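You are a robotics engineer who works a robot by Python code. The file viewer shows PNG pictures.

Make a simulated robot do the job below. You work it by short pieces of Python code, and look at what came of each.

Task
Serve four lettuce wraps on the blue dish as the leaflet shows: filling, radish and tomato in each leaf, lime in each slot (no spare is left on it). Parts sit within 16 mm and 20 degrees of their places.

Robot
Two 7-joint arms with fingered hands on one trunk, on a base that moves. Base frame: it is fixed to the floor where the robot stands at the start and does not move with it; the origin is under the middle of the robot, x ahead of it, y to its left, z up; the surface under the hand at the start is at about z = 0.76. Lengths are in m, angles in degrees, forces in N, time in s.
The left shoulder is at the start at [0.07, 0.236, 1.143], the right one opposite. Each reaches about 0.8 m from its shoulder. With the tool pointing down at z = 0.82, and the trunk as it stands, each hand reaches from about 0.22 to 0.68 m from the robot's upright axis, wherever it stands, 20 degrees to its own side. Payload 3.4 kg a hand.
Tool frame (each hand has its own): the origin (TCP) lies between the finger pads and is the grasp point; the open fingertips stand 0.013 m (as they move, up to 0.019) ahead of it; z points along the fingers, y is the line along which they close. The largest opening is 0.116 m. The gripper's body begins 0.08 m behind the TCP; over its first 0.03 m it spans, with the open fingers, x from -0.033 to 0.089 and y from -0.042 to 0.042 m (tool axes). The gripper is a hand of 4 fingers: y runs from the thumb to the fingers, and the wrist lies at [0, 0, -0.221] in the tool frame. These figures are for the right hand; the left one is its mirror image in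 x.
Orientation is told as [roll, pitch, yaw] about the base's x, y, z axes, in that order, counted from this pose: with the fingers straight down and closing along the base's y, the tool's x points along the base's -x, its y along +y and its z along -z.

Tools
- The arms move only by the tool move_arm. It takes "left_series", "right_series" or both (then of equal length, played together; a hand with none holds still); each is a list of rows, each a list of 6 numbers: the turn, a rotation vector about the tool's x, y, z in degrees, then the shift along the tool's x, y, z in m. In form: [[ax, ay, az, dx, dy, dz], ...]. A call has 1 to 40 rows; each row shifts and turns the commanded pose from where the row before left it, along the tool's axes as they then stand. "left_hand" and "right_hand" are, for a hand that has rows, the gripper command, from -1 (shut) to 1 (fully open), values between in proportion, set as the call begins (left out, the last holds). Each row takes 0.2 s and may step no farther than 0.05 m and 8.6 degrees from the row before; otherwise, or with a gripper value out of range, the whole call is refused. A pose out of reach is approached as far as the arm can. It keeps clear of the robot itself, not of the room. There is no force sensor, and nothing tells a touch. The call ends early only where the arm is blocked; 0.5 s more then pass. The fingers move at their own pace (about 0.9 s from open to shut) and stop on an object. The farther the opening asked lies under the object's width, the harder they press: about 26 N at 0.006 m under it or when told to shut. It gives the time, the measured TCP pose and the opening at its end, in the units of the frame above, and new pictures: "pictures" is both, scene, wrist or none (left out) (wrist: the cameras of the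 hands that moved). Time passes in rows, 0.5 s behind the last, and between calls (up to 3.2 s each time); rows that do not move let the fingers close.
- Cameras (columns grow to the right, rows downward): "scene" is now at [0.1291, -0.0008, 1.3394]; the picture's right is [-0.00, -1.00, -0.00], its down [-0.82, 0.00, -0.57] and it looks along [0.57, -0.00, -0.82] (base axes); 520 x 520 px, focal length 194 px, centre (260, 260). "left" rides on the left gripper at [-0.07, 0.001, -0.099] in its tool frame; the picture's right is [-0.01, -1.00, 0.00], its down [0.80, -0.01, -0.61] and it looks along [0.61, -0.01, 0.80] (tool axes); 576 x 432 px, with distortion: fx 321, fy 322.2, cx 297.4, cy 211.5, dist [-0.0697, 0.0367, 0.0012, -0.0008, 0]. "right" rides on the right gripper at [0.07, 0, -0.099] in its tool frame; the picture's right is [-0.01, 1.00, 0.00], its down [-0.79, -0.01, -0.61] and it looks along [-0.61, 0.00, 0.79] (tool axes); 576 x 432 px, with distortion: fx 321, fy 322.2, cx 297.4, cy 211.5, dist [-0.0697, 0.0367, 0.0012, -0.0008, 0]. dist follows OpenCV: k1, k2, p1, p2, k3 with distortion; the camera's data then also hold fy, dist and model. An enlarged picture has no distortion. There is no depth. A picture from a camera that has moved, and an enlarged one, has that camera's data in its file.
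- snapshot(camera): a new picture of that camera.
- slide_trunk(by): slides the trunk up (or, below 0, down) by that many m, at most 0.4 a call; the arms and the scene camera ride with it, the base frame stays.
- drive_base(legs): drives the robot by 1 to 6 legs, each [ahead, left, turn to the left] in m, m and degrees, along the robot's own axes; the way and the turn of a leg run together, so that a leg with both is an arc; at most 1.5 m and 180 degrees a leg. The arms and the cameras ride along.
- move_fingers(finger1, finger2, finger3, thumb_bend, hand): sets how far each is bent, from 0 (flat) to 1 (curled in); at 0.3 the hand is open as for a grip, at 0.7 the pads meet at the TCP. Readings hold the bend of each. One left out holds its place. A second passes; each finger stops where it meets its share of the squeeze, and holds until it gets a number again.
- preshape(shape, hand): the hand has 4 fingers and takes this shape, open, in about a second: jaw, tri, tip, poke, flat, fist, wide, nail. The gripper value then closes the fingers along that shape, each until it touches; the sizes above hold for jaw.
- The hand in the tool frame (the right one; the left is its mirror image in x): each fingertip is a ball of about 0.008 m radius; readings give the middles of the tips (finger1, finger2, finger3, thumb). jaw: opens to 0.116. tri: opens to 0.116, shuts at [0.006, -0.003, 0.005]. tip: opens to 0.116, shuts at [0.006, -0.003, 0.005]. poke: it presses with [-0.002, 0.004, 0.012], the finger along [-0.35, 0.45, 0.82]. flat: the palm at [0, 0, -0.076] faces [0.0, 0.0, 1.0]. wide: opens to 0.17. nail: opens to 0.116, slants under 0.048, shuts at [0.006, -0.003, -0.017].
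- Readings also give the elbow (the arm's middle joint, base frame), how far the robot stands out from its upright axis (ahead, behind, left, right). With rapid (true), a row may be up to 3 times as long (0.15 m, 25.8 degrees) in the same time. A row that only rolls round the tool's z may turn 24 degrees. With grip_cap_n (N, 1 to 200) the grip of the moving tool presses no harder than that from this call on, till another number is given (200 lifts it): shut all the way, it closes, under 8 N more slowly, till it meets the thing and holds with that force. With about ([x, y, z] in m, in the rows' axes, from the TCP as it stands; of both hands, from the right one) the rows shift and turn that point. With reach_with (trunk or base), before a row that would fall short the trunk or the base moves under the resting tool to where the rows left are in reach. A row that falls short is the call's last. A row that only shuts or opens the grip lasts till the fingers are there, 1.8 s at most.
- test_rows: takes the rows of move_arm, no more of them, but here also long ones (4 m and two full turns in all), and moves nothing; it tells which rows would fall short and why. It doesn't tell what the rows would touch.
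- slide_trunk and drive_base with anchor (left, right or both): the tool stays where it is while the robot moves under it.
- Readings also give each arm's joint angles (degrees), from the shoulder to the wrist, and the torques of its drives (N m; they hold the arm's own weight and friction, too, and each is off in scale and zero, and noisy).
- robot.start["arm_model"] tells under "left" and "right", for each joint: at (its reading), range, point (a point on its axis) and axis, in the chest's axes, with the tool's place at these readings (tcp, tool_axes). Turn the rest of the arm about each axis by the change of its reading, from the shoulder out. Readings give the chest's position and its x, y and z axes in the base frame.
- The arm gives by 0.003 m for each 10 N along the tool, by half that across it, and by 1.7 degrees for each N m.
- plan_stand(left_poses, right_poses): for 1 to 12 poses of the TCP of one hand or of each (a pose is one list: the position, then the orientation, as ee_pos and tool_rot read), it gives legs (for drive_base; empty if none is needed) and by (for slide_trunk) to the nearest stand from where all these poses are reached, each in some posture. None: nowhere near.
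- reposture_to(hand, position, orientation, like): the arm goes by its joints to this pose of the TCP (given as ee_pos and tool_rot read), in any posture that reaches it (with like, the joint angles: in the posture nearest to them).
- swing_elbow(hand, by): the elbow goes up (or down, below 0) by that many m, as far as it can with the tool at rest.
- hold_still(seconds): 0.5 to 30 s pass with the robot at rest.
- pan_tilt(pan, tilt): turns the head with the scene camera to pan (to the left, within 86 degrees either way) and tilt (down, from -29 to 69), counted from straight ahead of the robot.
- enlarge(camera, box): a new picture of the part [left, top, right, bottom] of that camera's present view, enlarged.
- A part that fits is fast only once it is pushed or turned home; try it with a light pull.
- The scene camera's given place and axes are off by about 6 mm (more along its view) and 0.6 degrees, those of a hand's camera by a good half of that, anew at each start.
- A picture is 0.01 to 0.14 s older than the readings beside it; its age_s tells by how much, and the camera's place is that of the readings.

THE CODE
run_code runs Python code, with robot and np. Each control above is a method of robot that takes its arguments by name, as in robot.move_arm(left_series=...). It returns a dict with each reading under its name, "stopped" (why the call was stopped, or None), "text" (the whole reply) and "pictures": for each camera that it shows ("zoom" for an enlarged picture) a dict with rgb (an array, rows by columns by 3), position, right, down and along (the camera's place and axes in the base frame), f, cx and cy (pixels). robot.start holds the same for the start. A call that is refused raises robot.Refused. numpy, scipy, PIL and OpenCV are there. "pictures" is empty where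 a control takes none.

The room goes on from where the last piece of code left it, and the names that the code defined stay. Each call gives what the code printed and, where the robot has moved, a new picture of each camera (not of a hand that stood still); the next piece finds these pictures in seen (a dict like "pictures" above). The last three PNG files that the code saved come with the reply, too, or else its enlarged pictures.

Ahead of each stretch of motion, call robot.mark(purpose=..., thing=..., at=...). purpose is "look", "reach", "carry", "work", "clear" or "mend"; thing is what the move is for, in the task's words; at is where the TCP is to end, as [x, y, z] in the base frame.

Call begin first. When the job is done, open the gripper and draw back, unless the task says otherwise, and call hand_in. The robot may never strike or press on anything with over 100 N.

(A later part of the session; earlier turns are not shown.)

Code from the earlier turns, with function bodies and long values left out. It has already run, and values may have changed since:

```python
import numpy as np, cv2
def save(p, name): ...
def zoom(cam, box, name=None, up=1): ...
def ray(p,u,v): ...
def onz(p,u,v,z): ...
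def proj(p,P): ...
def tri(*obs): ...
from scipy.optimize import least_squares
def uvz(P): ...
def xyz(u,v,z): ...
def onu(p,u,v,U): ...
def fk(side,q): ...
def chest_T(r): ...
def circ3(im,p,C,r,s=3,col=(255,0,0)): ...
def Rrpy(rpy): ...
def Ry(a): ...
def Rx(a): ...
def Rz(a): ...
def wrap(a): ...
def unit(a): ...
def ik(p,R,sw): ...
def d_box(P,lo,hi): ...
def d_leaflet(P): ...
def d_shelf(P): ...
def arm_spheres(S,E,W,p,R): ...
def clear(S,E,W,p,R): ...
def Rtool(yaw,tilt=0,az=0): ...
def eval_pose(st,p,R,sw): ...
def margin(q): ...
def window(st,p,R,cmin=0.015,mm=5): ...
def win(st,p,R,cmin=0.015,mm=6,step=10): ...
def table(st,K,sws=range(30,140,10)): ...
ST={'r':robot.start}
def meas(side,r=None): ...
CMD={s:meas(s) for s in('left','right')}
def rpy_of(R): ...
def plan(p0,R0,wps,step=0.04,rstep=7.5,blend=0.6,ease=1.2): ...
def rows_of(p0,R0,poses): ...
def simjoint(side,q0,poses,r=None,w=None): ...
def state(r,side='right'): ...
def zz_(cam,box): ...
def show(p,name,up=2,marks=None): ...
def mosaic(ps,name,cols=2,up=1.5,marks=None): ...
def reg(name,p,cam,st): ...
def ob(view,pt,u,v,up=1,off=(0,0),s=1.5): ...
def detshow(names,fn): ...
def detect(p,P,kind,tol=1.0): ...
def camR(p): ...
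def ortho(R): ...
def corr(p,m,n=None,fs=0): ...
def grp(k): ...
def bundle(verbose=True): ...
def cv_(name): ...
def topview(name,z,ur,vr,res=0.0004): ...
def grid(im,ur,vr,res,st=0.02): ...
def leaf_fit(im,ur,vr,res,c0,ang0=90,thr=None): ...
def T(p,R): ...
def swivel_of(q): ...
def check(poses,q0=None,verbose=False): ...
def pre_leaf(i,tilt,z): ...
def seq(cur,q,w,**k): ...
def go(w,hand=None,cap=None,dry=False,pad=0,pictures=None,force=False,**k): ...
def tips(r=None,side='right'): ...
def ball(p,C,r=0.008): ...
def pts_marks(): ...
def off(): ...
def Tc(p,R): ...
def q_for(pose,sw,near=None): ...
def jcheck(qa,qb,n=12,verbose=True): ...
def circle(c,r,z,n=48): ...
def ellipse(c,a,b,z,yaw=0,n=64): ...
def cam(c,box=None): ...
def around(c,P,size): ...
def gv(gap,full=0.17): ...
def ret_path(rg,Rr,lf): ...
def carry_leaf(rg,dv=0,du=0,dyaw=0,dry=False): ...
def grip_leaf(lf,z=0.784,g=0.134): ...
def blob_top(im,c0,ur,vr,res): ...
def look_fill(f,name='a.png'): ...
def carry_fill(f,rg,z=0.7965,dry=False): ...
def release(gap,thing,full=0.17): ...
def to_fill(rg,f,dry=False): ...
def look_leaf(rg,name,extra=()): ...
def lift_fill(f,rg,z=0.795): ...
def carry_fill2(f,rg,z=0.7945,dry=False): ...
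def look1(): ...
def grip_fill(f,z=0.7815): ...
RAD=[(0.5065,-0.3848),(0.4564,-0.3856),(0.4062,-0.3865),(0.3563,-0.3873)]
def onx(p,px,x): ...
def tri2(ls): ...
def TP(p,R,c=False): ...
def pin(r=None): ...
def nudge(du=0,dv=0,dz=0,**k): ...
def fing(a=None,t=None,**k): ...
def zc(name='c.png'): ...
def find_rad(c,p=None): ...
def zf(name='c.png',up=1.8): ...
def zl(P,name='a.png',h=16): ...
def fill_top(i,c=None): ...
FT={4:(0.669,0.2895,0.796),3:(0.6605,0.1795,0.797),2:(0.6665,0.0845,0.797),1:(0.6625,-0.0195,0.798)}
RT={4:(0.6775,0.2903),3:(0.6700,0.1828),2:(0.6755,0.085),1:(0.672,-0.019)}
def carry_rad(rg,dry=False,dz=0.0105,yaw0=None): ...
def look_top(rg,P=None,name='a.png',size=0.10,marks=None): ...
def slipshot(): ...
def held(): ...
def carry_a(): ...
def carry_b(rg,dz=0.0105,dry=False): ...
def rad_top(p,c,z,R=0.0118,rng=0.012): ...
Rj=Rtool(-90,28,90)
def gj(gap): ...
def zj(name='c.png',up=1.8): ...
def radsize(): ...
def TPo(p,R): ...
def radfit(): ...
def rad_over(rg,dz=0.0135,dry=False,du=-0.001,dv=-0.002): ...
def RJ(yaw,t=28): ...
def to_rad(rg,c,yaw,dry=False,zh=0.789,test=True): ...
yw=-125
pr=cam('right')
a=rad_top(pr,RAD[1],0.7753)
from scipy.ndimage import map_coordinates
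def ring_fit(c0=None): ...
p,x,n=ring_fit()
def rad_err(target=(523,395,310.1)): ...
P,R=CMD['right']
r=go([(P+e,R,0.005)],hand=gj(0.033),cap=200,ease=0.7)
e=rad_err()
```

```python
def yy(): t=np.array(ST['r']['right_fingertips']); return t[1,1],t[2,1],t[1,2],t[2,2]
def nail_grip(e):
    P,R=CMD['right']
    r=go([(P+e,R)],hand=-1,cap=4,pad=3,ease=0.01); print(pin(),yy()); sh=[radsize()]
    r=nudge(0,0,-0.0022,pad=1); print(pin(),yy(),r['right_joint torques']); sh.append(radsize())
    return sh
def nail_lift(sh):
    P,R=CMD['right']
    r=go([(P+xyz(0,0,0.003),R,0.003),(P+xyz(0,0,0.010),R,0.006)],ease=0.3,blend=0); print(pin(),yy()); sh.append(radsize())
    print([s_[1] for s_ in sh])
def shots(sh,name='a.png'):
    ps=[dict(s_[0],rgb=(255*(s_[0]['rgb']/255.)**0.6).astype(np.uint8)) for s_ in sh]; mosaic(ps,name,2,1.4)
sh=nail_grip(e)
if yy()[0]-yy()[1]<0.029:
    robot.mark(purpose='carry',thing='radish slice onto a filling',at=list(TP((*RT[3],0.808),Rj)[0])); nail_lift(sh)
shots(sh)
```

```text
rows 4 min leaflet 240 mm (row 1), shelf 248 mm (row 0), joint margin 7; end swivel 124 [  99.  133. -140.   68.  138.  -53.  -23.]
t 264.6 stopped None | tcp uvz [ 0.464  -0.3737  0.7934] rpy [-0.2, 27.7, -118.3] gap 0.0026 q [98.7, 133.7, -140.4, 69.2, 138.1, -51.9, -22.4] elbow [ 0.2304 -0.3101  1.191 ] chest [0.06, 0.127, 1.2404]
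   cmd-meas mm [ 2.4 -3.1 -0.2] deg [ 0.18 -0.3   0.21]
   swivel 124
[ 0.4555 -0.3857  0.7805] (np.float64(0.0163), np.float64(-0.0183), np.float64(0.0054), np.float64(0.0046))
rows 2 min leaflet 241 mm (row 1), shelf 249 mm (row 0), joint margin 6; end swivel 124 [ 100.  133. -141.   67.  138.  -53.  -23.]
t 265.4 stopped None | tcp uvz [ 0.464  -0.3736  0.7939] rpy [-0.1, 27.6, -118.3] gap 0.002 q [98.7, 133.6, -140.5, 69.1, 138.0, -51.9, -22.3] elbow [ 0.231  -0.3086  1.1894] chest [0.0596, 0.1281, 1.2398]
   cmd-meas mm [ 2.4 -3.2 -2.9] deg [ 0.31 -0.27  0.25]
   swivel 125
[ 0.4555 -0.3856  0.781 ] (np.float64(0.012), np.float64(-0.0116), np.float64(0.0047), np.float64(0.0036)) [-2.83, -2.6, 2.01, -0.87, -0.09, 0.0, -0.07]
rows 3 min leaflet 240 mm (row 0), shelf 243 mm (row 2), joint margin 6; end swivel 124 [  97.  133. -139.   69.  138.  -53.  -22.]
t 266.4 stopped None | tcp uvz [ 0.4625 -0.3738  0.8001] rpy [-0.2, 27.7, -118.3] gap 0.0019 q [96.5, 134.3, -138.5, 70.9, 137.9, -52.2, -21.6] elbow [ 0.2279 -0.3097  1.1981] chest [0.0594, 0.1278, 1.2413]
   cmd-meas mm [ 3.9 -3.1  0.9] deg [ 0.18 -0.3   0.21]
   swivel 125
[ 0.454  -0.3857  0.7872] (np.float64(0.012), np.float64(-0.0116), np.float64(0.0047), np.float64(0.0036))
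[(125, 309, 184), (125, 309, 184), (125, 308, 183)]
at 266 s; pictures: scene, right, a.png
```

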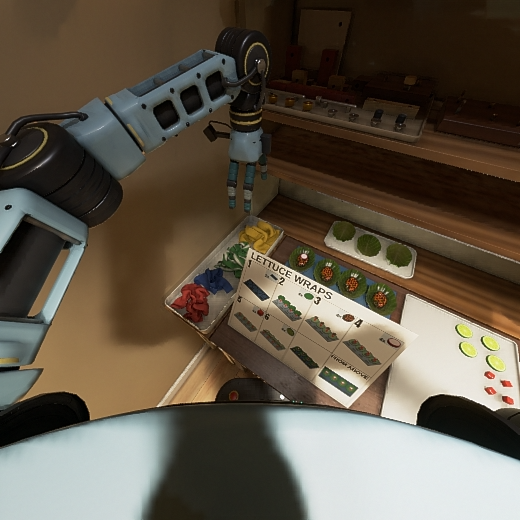

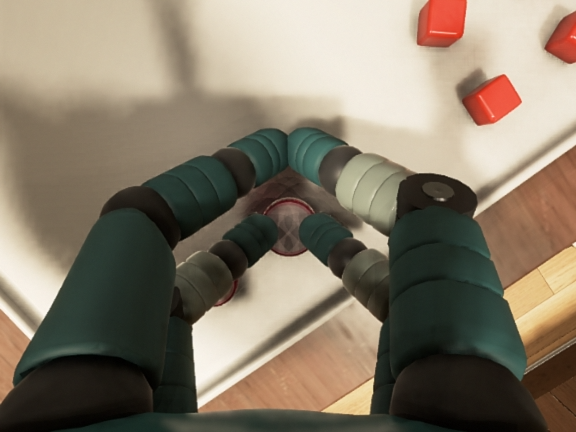

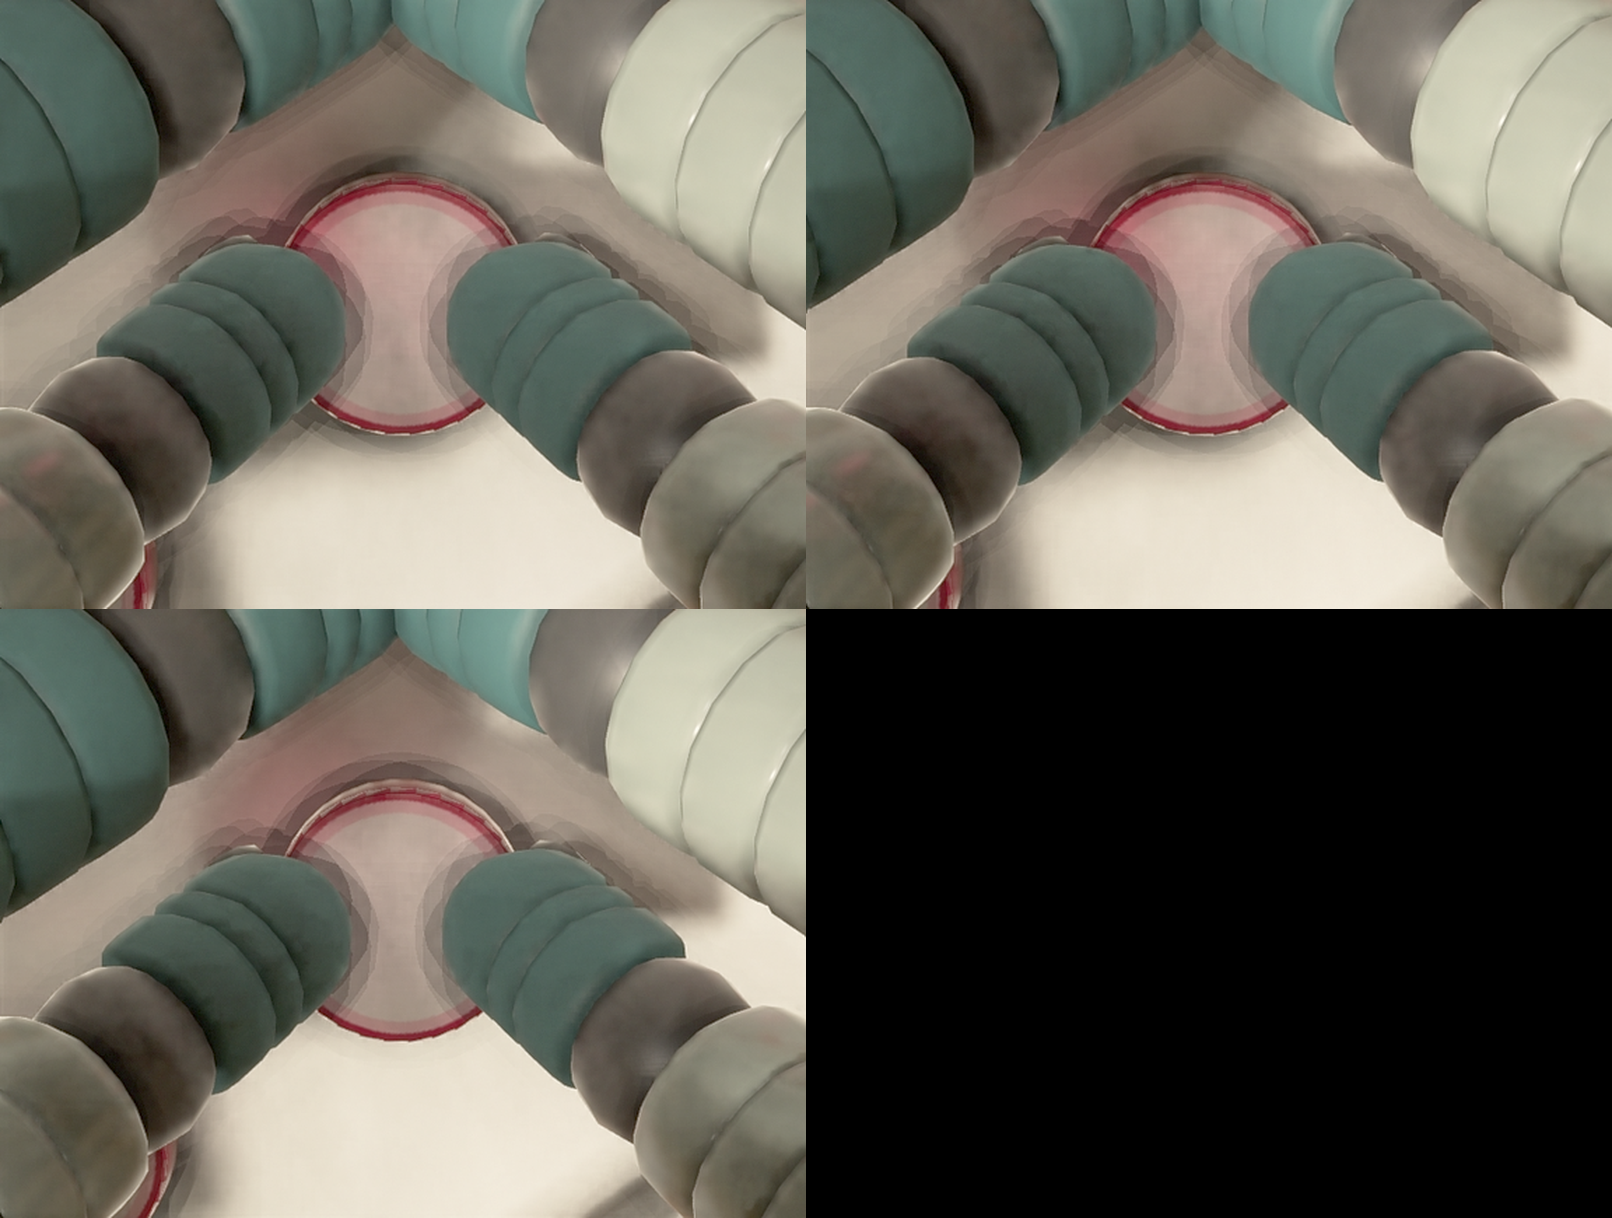

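```python
def rad_over(rg,yaw0=-90,dz=0.0135,dry=False,du=-0.001,dv=-0.002):
    p=pin(); u,v=RT[rg]; z=FT[rg][2]+dz; w=[]
    y=lambda f: RJ(yaw0+(-90-yaw0)*f)
    w+=[(*TP((p[0]+0.006,p[1]+0.02,0.812),y(0.05)),0.02),TP((0.58,-0.14,0.828),y(0.85))]
    if v-0.07>max(p[1],-0.1): w+=[TP((0.625,v-0.07,0.829),Rj)]
    w+=[(*TP((u-0.004,v-0.007,0.826),Rj),0.03),(*TP((u+du,v+dv,z),Rj),0.01)]
    robot.mark(purpose='carry',thing='radish slice onto a filling',at=list(TP((u,v,z),Rj)[0]))
    return go(w,blend=0.45,dry=dry,ease=1.5)
print(radsize()[1], yy(), pin())
rad_over(3,-125,dry=True)
a,b=look_top(3,size=0.14)
```

```text
(125, 307, 182) (np.float64(0.012), np.float64(-0.0116), np.float64(0.0047), np.float64(0.0036)) [ 0.454  -0.3857  0.7872]
rows 21 min leaflet 106 mm (row 14), shelf 14 mm (row 18), joint margin 9; end swivel 110 [  76.   53. -112.   78.  112.  -34.   43.]
NOT MOVED: every row is in reach
at 266 s; pictures: scene, a.png
```

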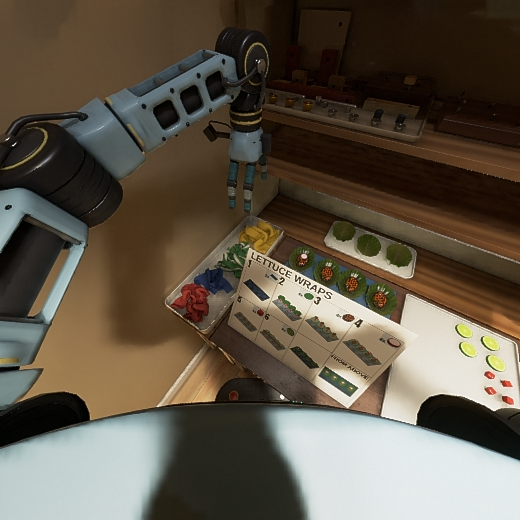

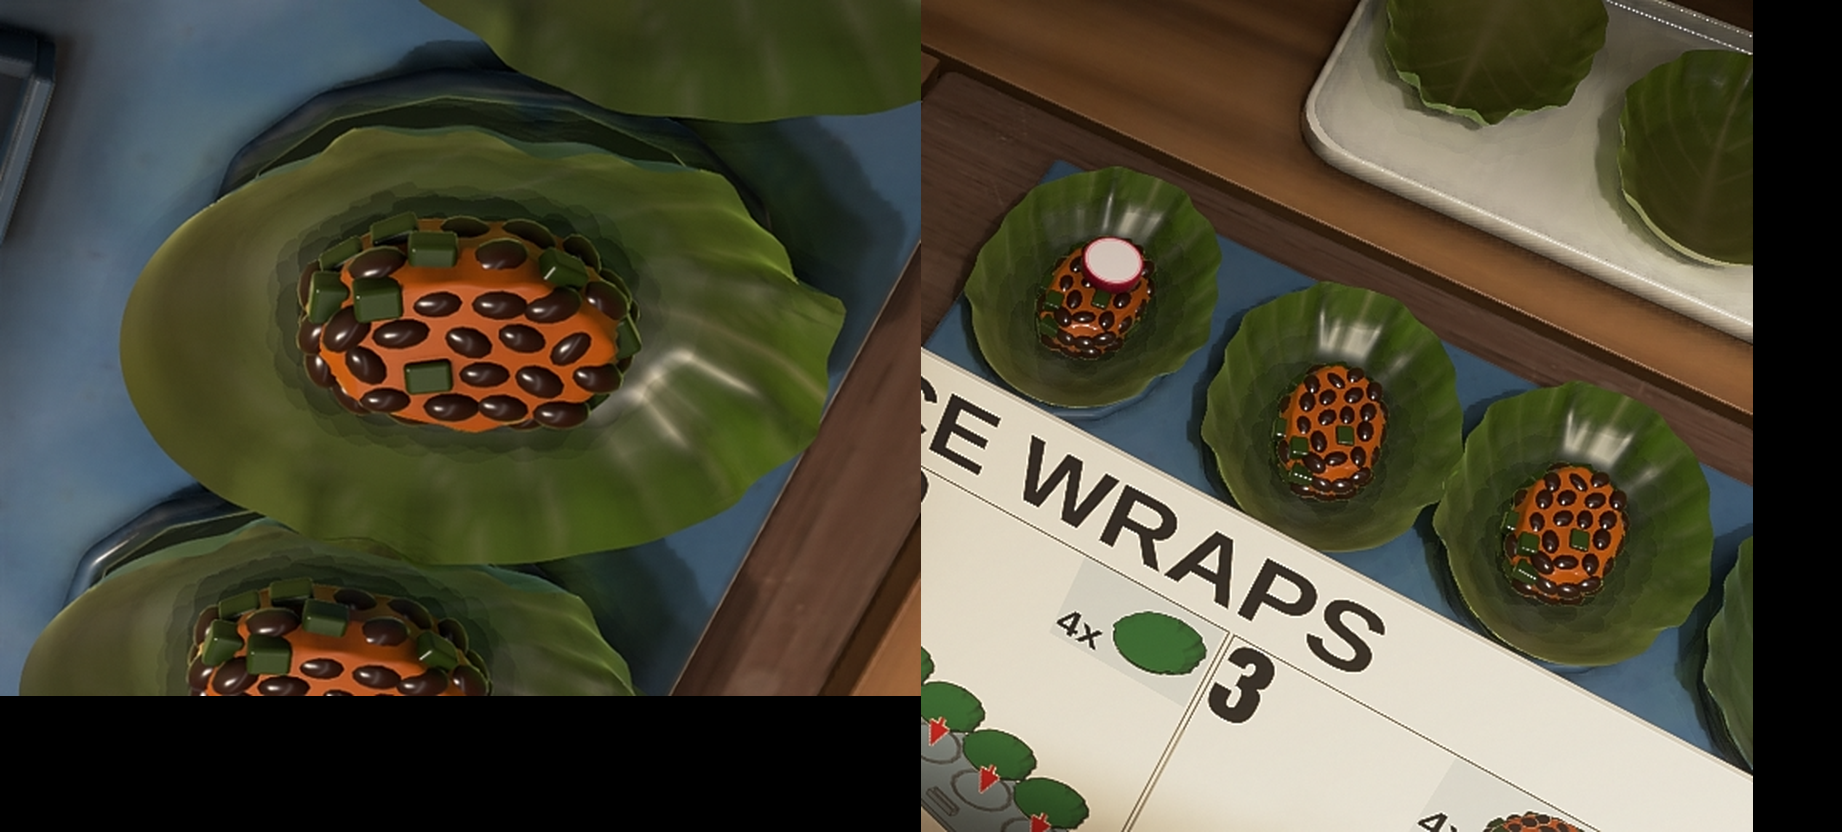

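```python
r=rad_over(3,-125)
print(radsize()[1], yy(), pin())
a,b=look_top(3,size=0.11); zj()
```

```text
rows 21 min leaflet 106 mm (row 14), shelf 14 mm (row 18), joint margin 9; end swivel 110 [  76.   53. -112.   78.  112.  -34.   43.]
t 271.0 stopped None | tcp uvz [0.67   0.1972 0.8237] rpy [-0.3, 27.9, -83.3] gap 0.0016 q [76.4, 54.0, -110.7, 79.8, 110.3, -34.8, 44.8] elbow [ 0.5179 -0.1146  1.185 ] chest [0.061, 0.1288, 1.239]
   cmd-meas mm [-1.  -1.8 -0.2] deg [ 0.13 -0.25  0.16]
   swivel 109
(82, 320, 238) (np.float64(0.0109), np.float64(-0.0115), np.float64(0.0037), np.float64(0.0042)) [0.6699 0.1826 0.8107]
at 271 s; pictures: scene, right, a.png, c.png
```

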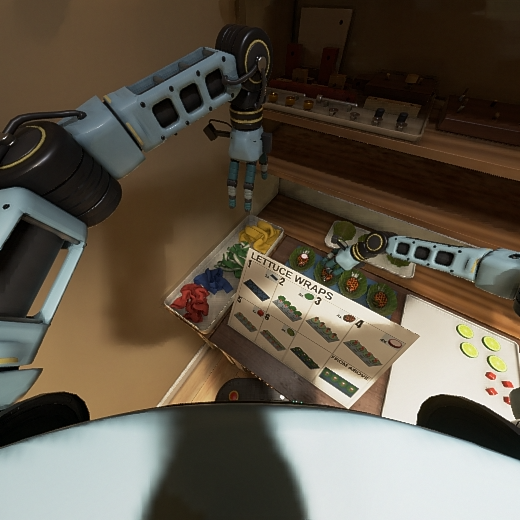

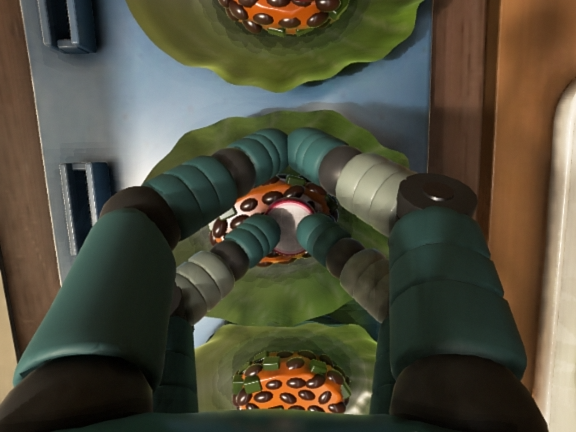

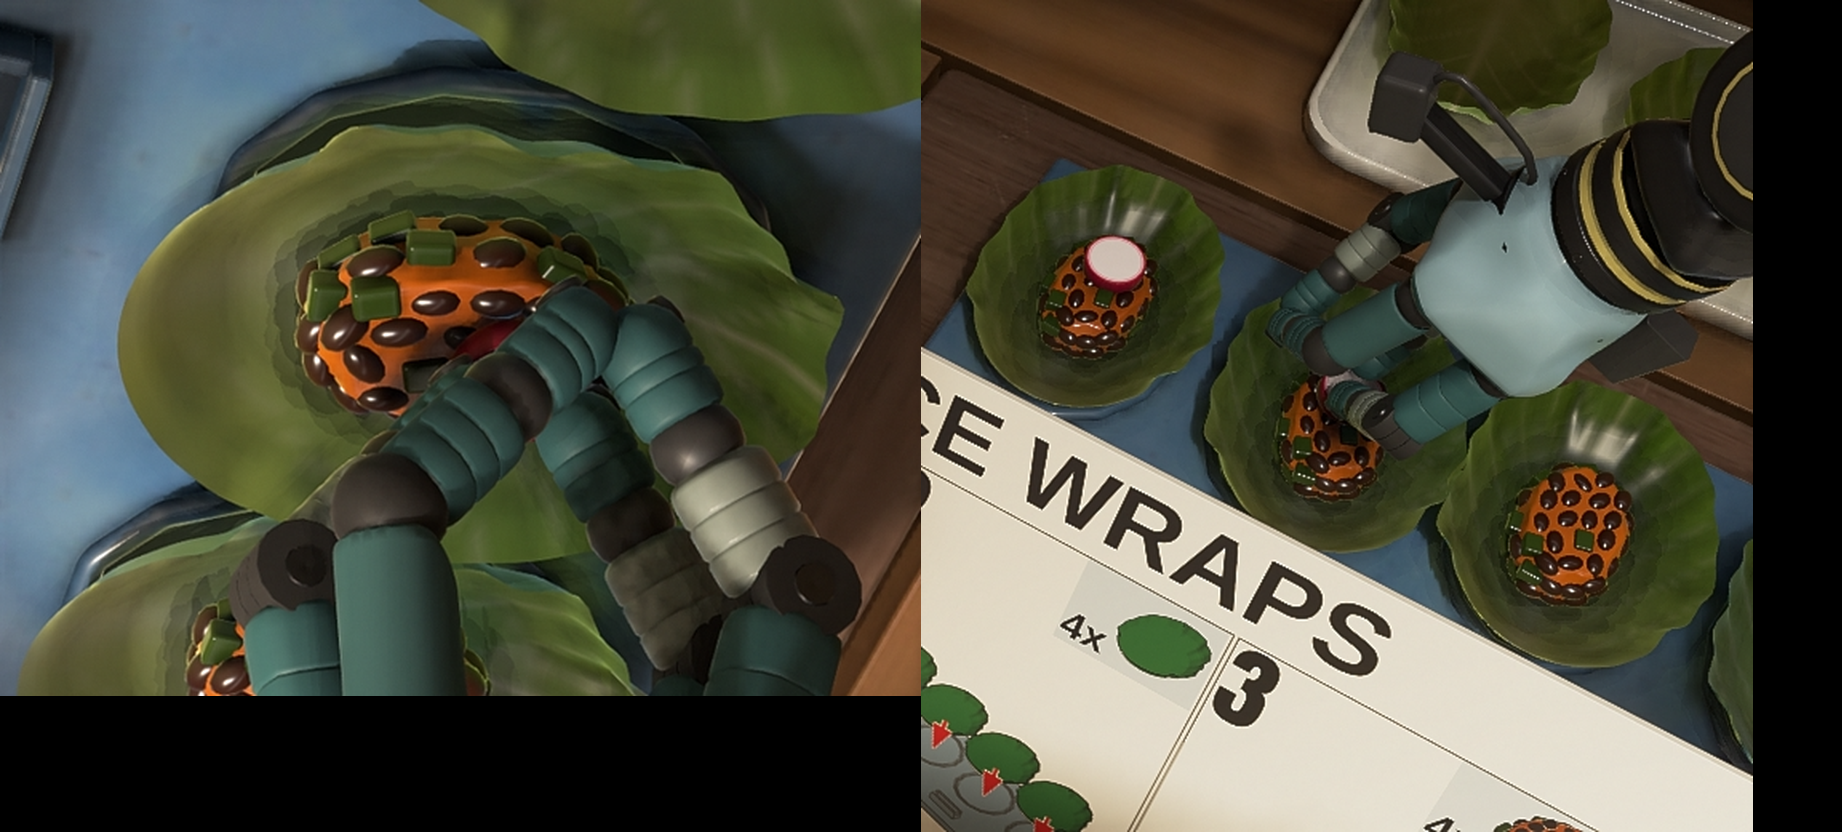

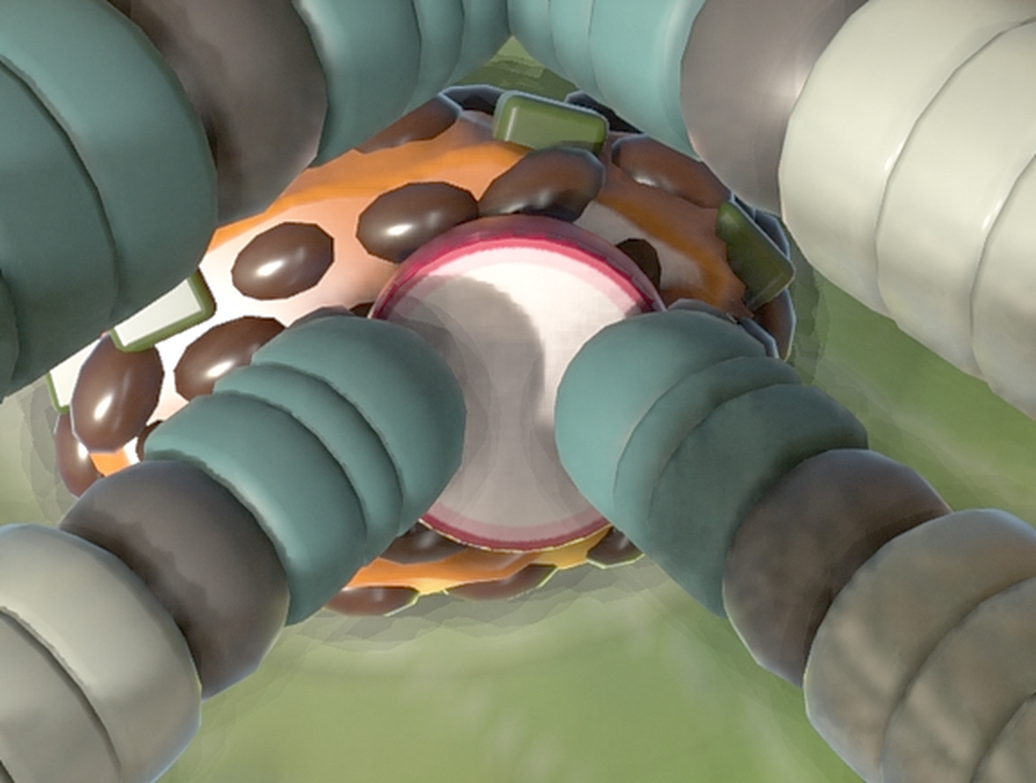

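```python
r=nudge(0,0,-0.002); print(pin(),yy())
r=release(0.029,'radish slice',0.116); print(pin(),yy())
a,b=look_top(3,size=0.11); zj()
```

```text
rows 1 min leaflet 108 mm (row 0), shelf 20 mm (row 0), joint margin 37; end swivel 109 [  76.   53. -110.   79.  111.  -35.   43.]
t 271.6 stopped None | tcp uvz [0.6682 0.1966 0.8222] rpy [-0.2, 27.9, -83.3] gap 0.0016 q [76.2, 53.9, -110.8, 79.9, 110.0, -34.4, 45.1] elbow [ 0.5175 -0.1157  1.1838] chest [0.0608, 0.1289, 1.239]
   cmd-meas mm [ 0.8 -1.2 -0.7] deg [ 0.12 -0.16  0.21]
   swivel 109
[0.6682 0.182  0.8092] (np.float64(0.0109), np.float64(-0.0115), np.float64(0.0037), np.float64(0.0042))
rows 1 min leaflet 108 mm (row 0), shelf 20 mm (row 0), joint margin 37; end swivel 109 [  76.   53. -110.   79.  111.  -35.   43.]
t 272.6 stopped None | tcp uvz [0.668  0.1965 0.8217] rpy [-0.2, 27.9, -83.3] gap 0.0305 q [76.2, 53.9, -110.8, 79.9, 110.0, -34.4, 45.0] elbow [ 0.5175 -0.1157  1.1838] chest [0.0609, 0.1289, 1.239]
   cmd-meas mm [ 1.  -1.  -0.2] deg [ 0.12 -0.16  0.21]
   swivel 109
[0.6679 0.1818 0.8087] (np.float64(0.0229), np.float64(-0.0229), np.float64(0.0041), np.float64(0.0036))
at 273 s; pictures: scene, right, a.png, c.png
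```

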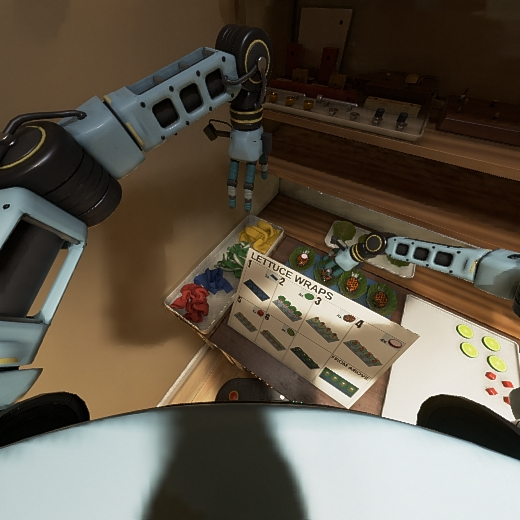

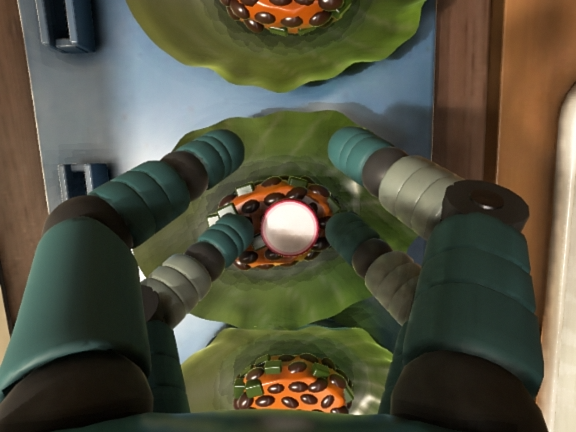

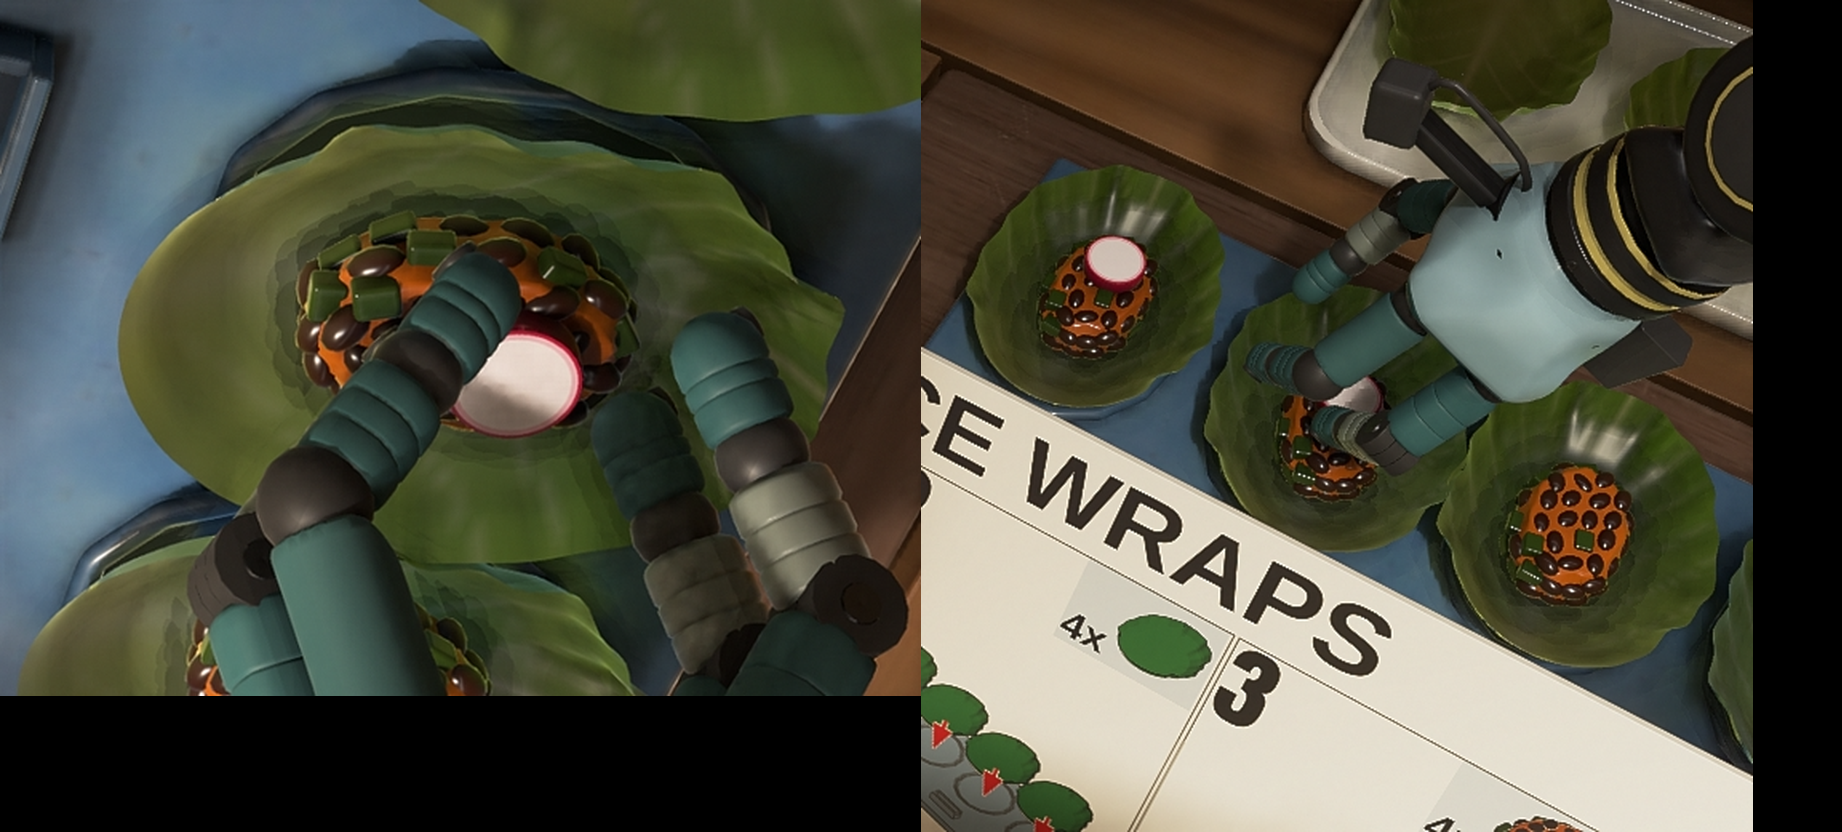

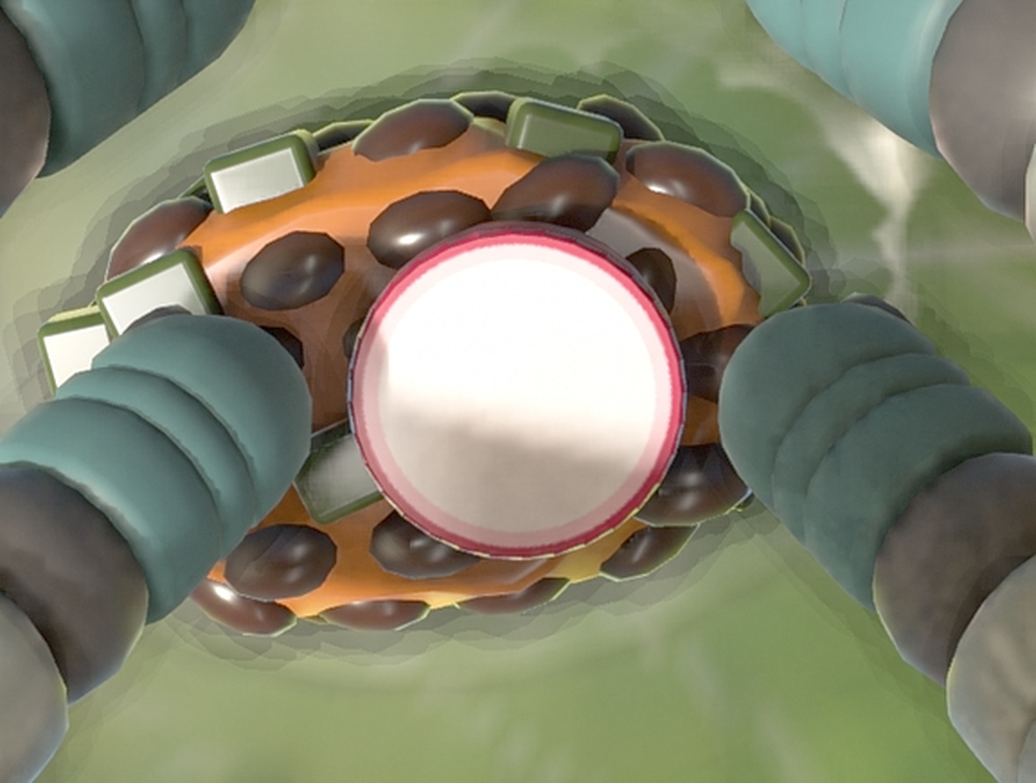

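```python
print(RAD)
to_rad(3,RAD[2][:2],-115,dry=True)
```

```text
[(0.5183, -0.3338), (0.4568, -0.3856), (0.4066, -0.3865), (0.3567, -0.3873)]
rows 18 min leaflet 107 mm (row 4), shelf 17 mm (row 0), joint margin 7; end swivel 125 [  95.  139. -138.   72.  135.  -58.  -33.]
NOT MOVED: every row is in reach
at 273 s; pictures: scene
```

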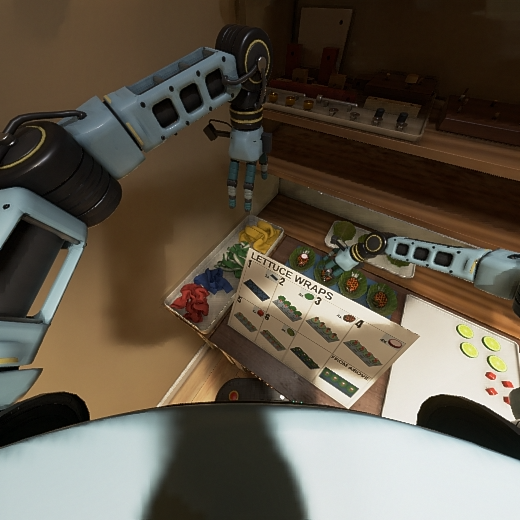

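```python
r=to_rad(3,RAD[2][:2],-115); print(pin()); e=rad_err(); zj(); a,b=look_top(3,size=0.11)
```

```text
rows 18 min leaflet 107 mm (row 4), shelf 17 mm (row 0), joint margin 7; end swivel 125 [  95.  139. -138.   72.  135.  -58.  -33.]
t 276.7 stopped None | tcp uvz [ 0.4101 -0.3681  0.801 ] rpy [-0.1, 27.9, -108.2] gap 0.0305 q [95.4, 140.4, -136.7, 73.3, 132.6, -58.0, -31.3] elbow [ 0.1996 -0.3098  1.2009] chest [0.0605, 0.1269, 1.24]
   cmd-meas mm [ 2.7 -5.1  1. ] deg [ 0.07 -0.12  0.15]
   swivel 124
[ 0.4039 -0.3814  0.788 ]
ring [565.12 398.89 288.49   0.99] 72 move uvz mm [  1.7  -3.6 -10. ]
at 277 s; pictures: scene, right, c.png, a.png
```

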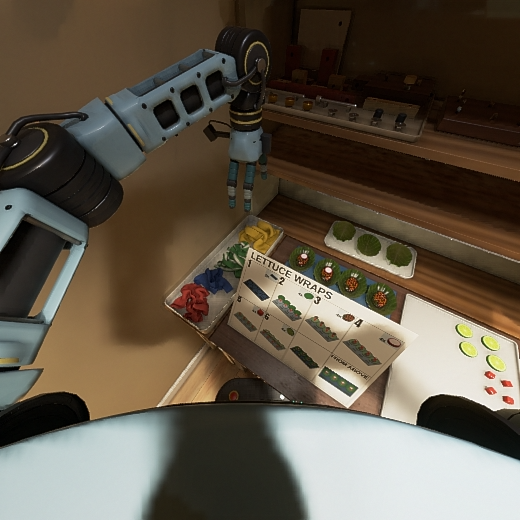

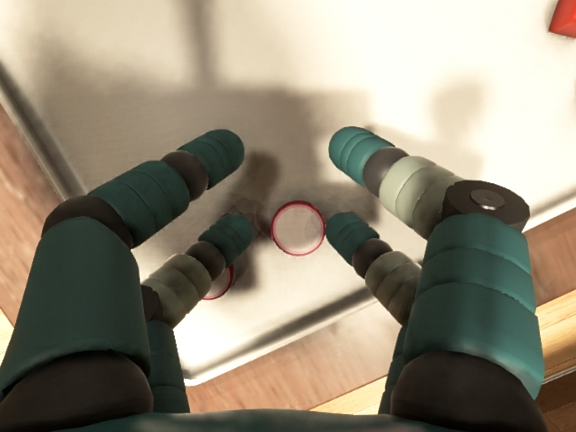

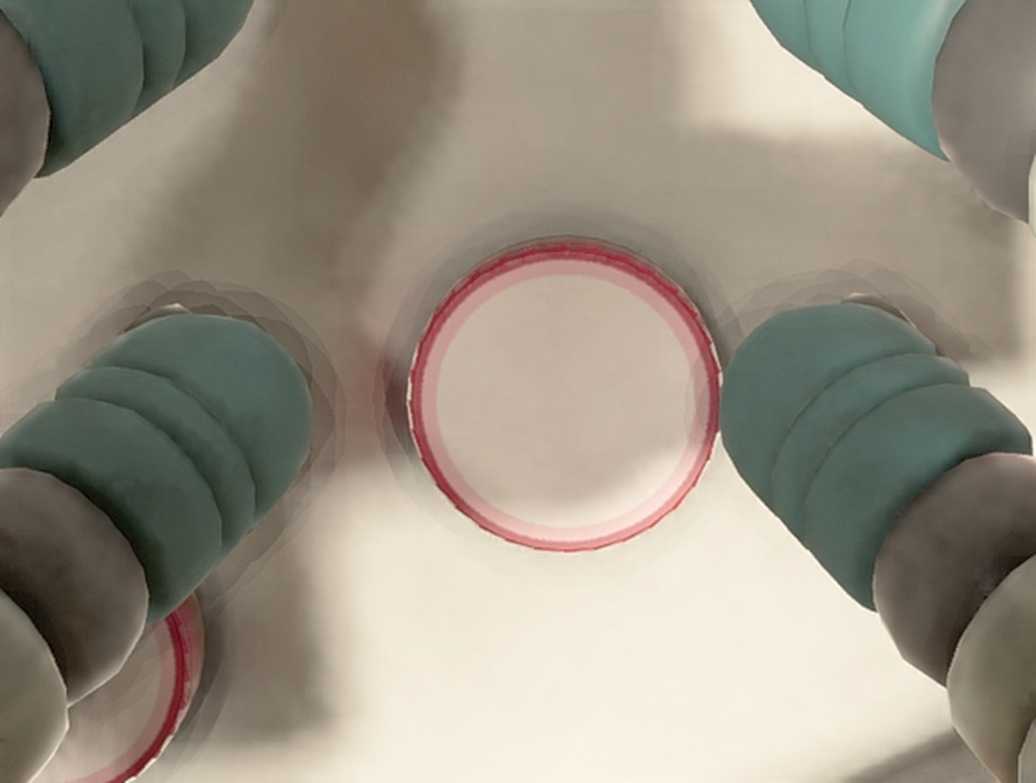

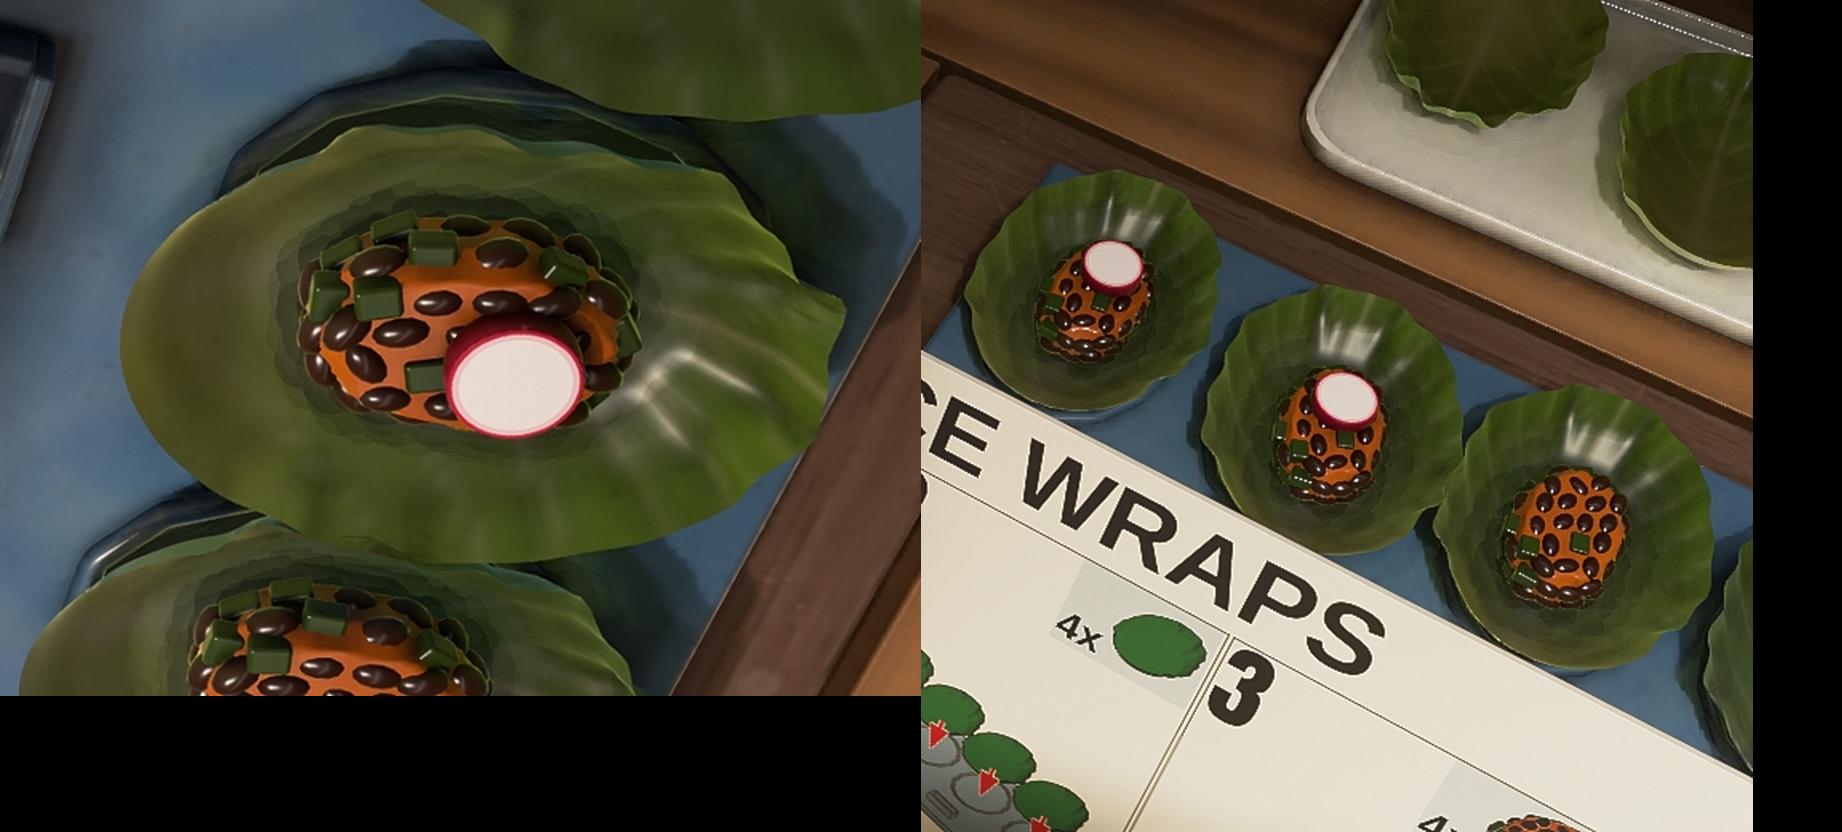

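```python
e=rad_err(); P,R=CMD['right']
r=go([(P+e,R,0.005)],hand=gj(0.033),cap=200,ease=0.7); print(pin(),yy()); e=rad_err(); zj()
```

```text
ring [565.16 398.87 288.57   0.98] 72 move uvz mm [ 1.7 -3.6 -9.9]
rows 3 min leaflet 240 mm (row 2), shelf 292 mm (row 0), joint margin 8; end swivel 123 [  99.  139. -139.   69.  133.  -59.  -33.]
t 277.7 stopped None | tcp uvz [ 0.4118 -0.3754  0.7925] rpy [-0.2, 27.8, -108.2] gap 0.0338 q [98.2, 139.5, -138.4, 69.8, 132.5, -58.7, -32.6] elbow [ 0.2032 -0.3043  1.1924] chest [0.0606, 0.1269, 1.24]
   cmd-meas mm [ 2.6 -1.4 -0.5] deg [ 0.14 -0.23  0.11]
   swivel 123
[ 0.4056 -0.3886  0.7796] (np.float64(0.0249), np.float64(-0.0252), np.float64(0.005), np.float64(0.004))
ring [525.4  366.53 309.41   0.99] 72 move uvz mm [ 1.   1.8 -0.6]
at 278 s; pictures: scene, right, c.png
```

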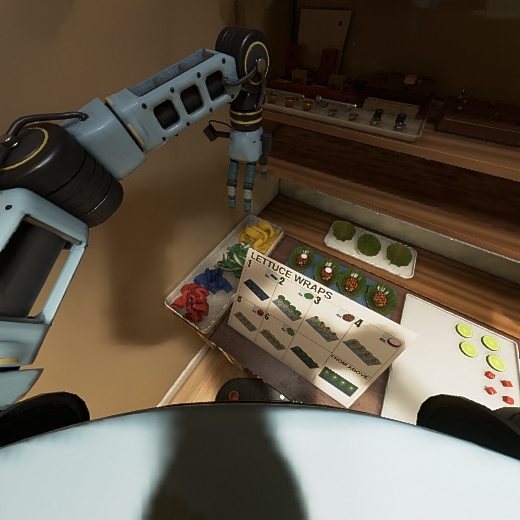

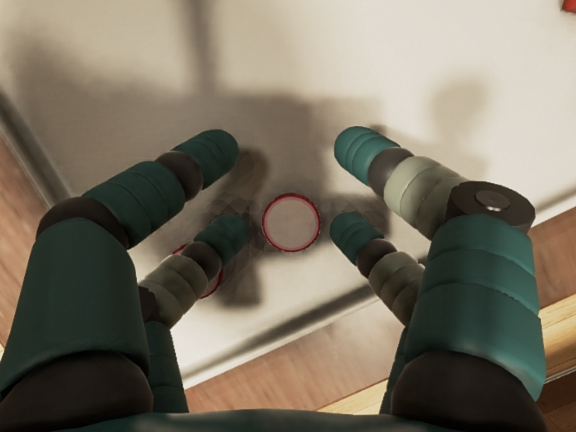

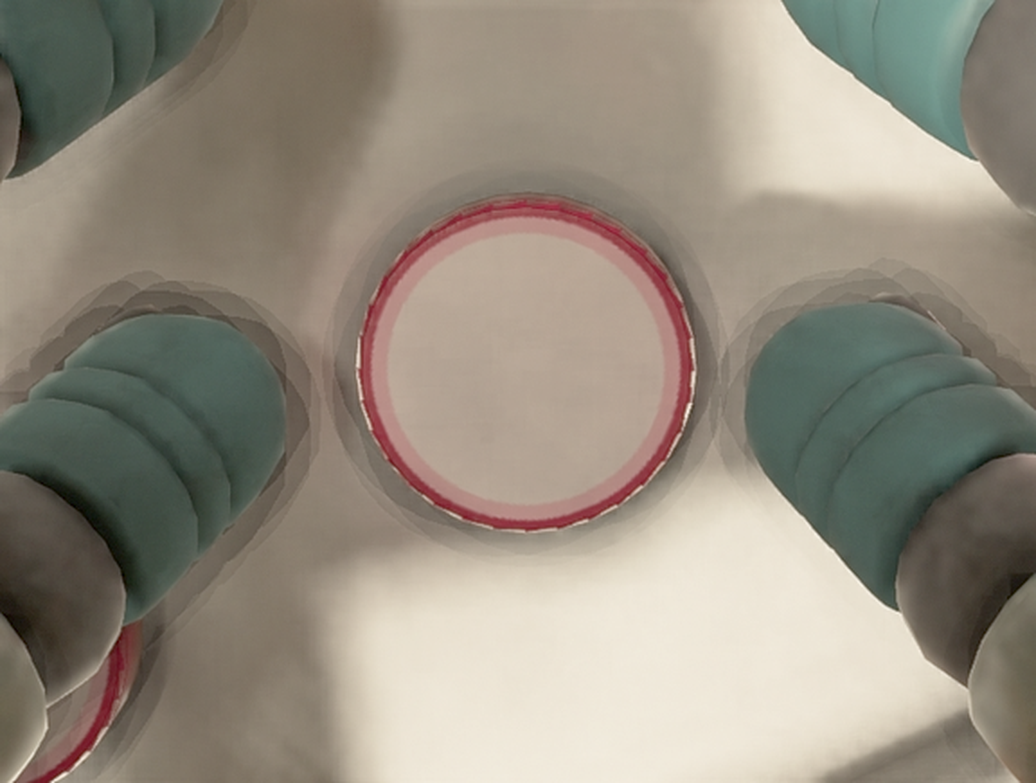

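```python
e=rad_err(); sh=nail_grip(e); shots(sh)
```

```text
ring [525.41 366.57 309.47   0.99] 72 move uvz mm [ 1.   1.8 -0.6]
rows 4 min leaflet 240 mm (row 0), shelf 294 mm (row 0), joint margin 8; end swivel 123 [  99.  139. -139.   69.  133.  -59.  -33.]
t 279.1 stopped None | tcp uvz [ 0.4137 -0.372   0.7915] rpy [-0.1, 27.7, -108.3] gap 0.0101 q [98.4, 139.4, -138.6, 70.1, 132.3, -58.3, -32.2] elbow [ 0.207  -0.3067  1.1884] chest [0.0605, 0.127, 1.24]
   cmd-meas mm [ 1.7 -3.1 -0.1] deg [ 0.26 -0.18  0.25]
   swivel 123
[ 0.4075 -0.3853  0.7786] (np.float64(0.0168), np.float64(-0.019), np.float64(0.0056), np.float64(0.0034))
rows 2 min leaflet 240 mm (row 1), shelf 295 mm (row 0), joint margin 8; end swivel 123 [ 100.  139. -139.   69.  132.  -59.  -33.]
t 280.0 stopped None | tcp uvz [ 0.4133 -0.3719  0.792 ] rpy [-0.1, 27.7, -108.3] gap 0.0056 q [98.5, 139.4, -138.6, 69.9, 132.3, -58.3, -32.3] elbow [ 0.207  -0.3067  1.1884] chest [0.0591, 0.1277, 1.2393]
   cmd-meas mm [ 2.2 -3.1 -2.8] deg [ 0.26 -0.18  0.25]
   swivel 123
[ 0.407  -0.3852  0.7791] (np.float64(0.0121), np.float64(-0.0127), np.float64(0.0028), np.float64(0.0031)) [-3.71, -2.14, 2.26, -0.91, -0.12, -0.02, -0.1]
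at 280 s; pictures: scene, right, a.png
```

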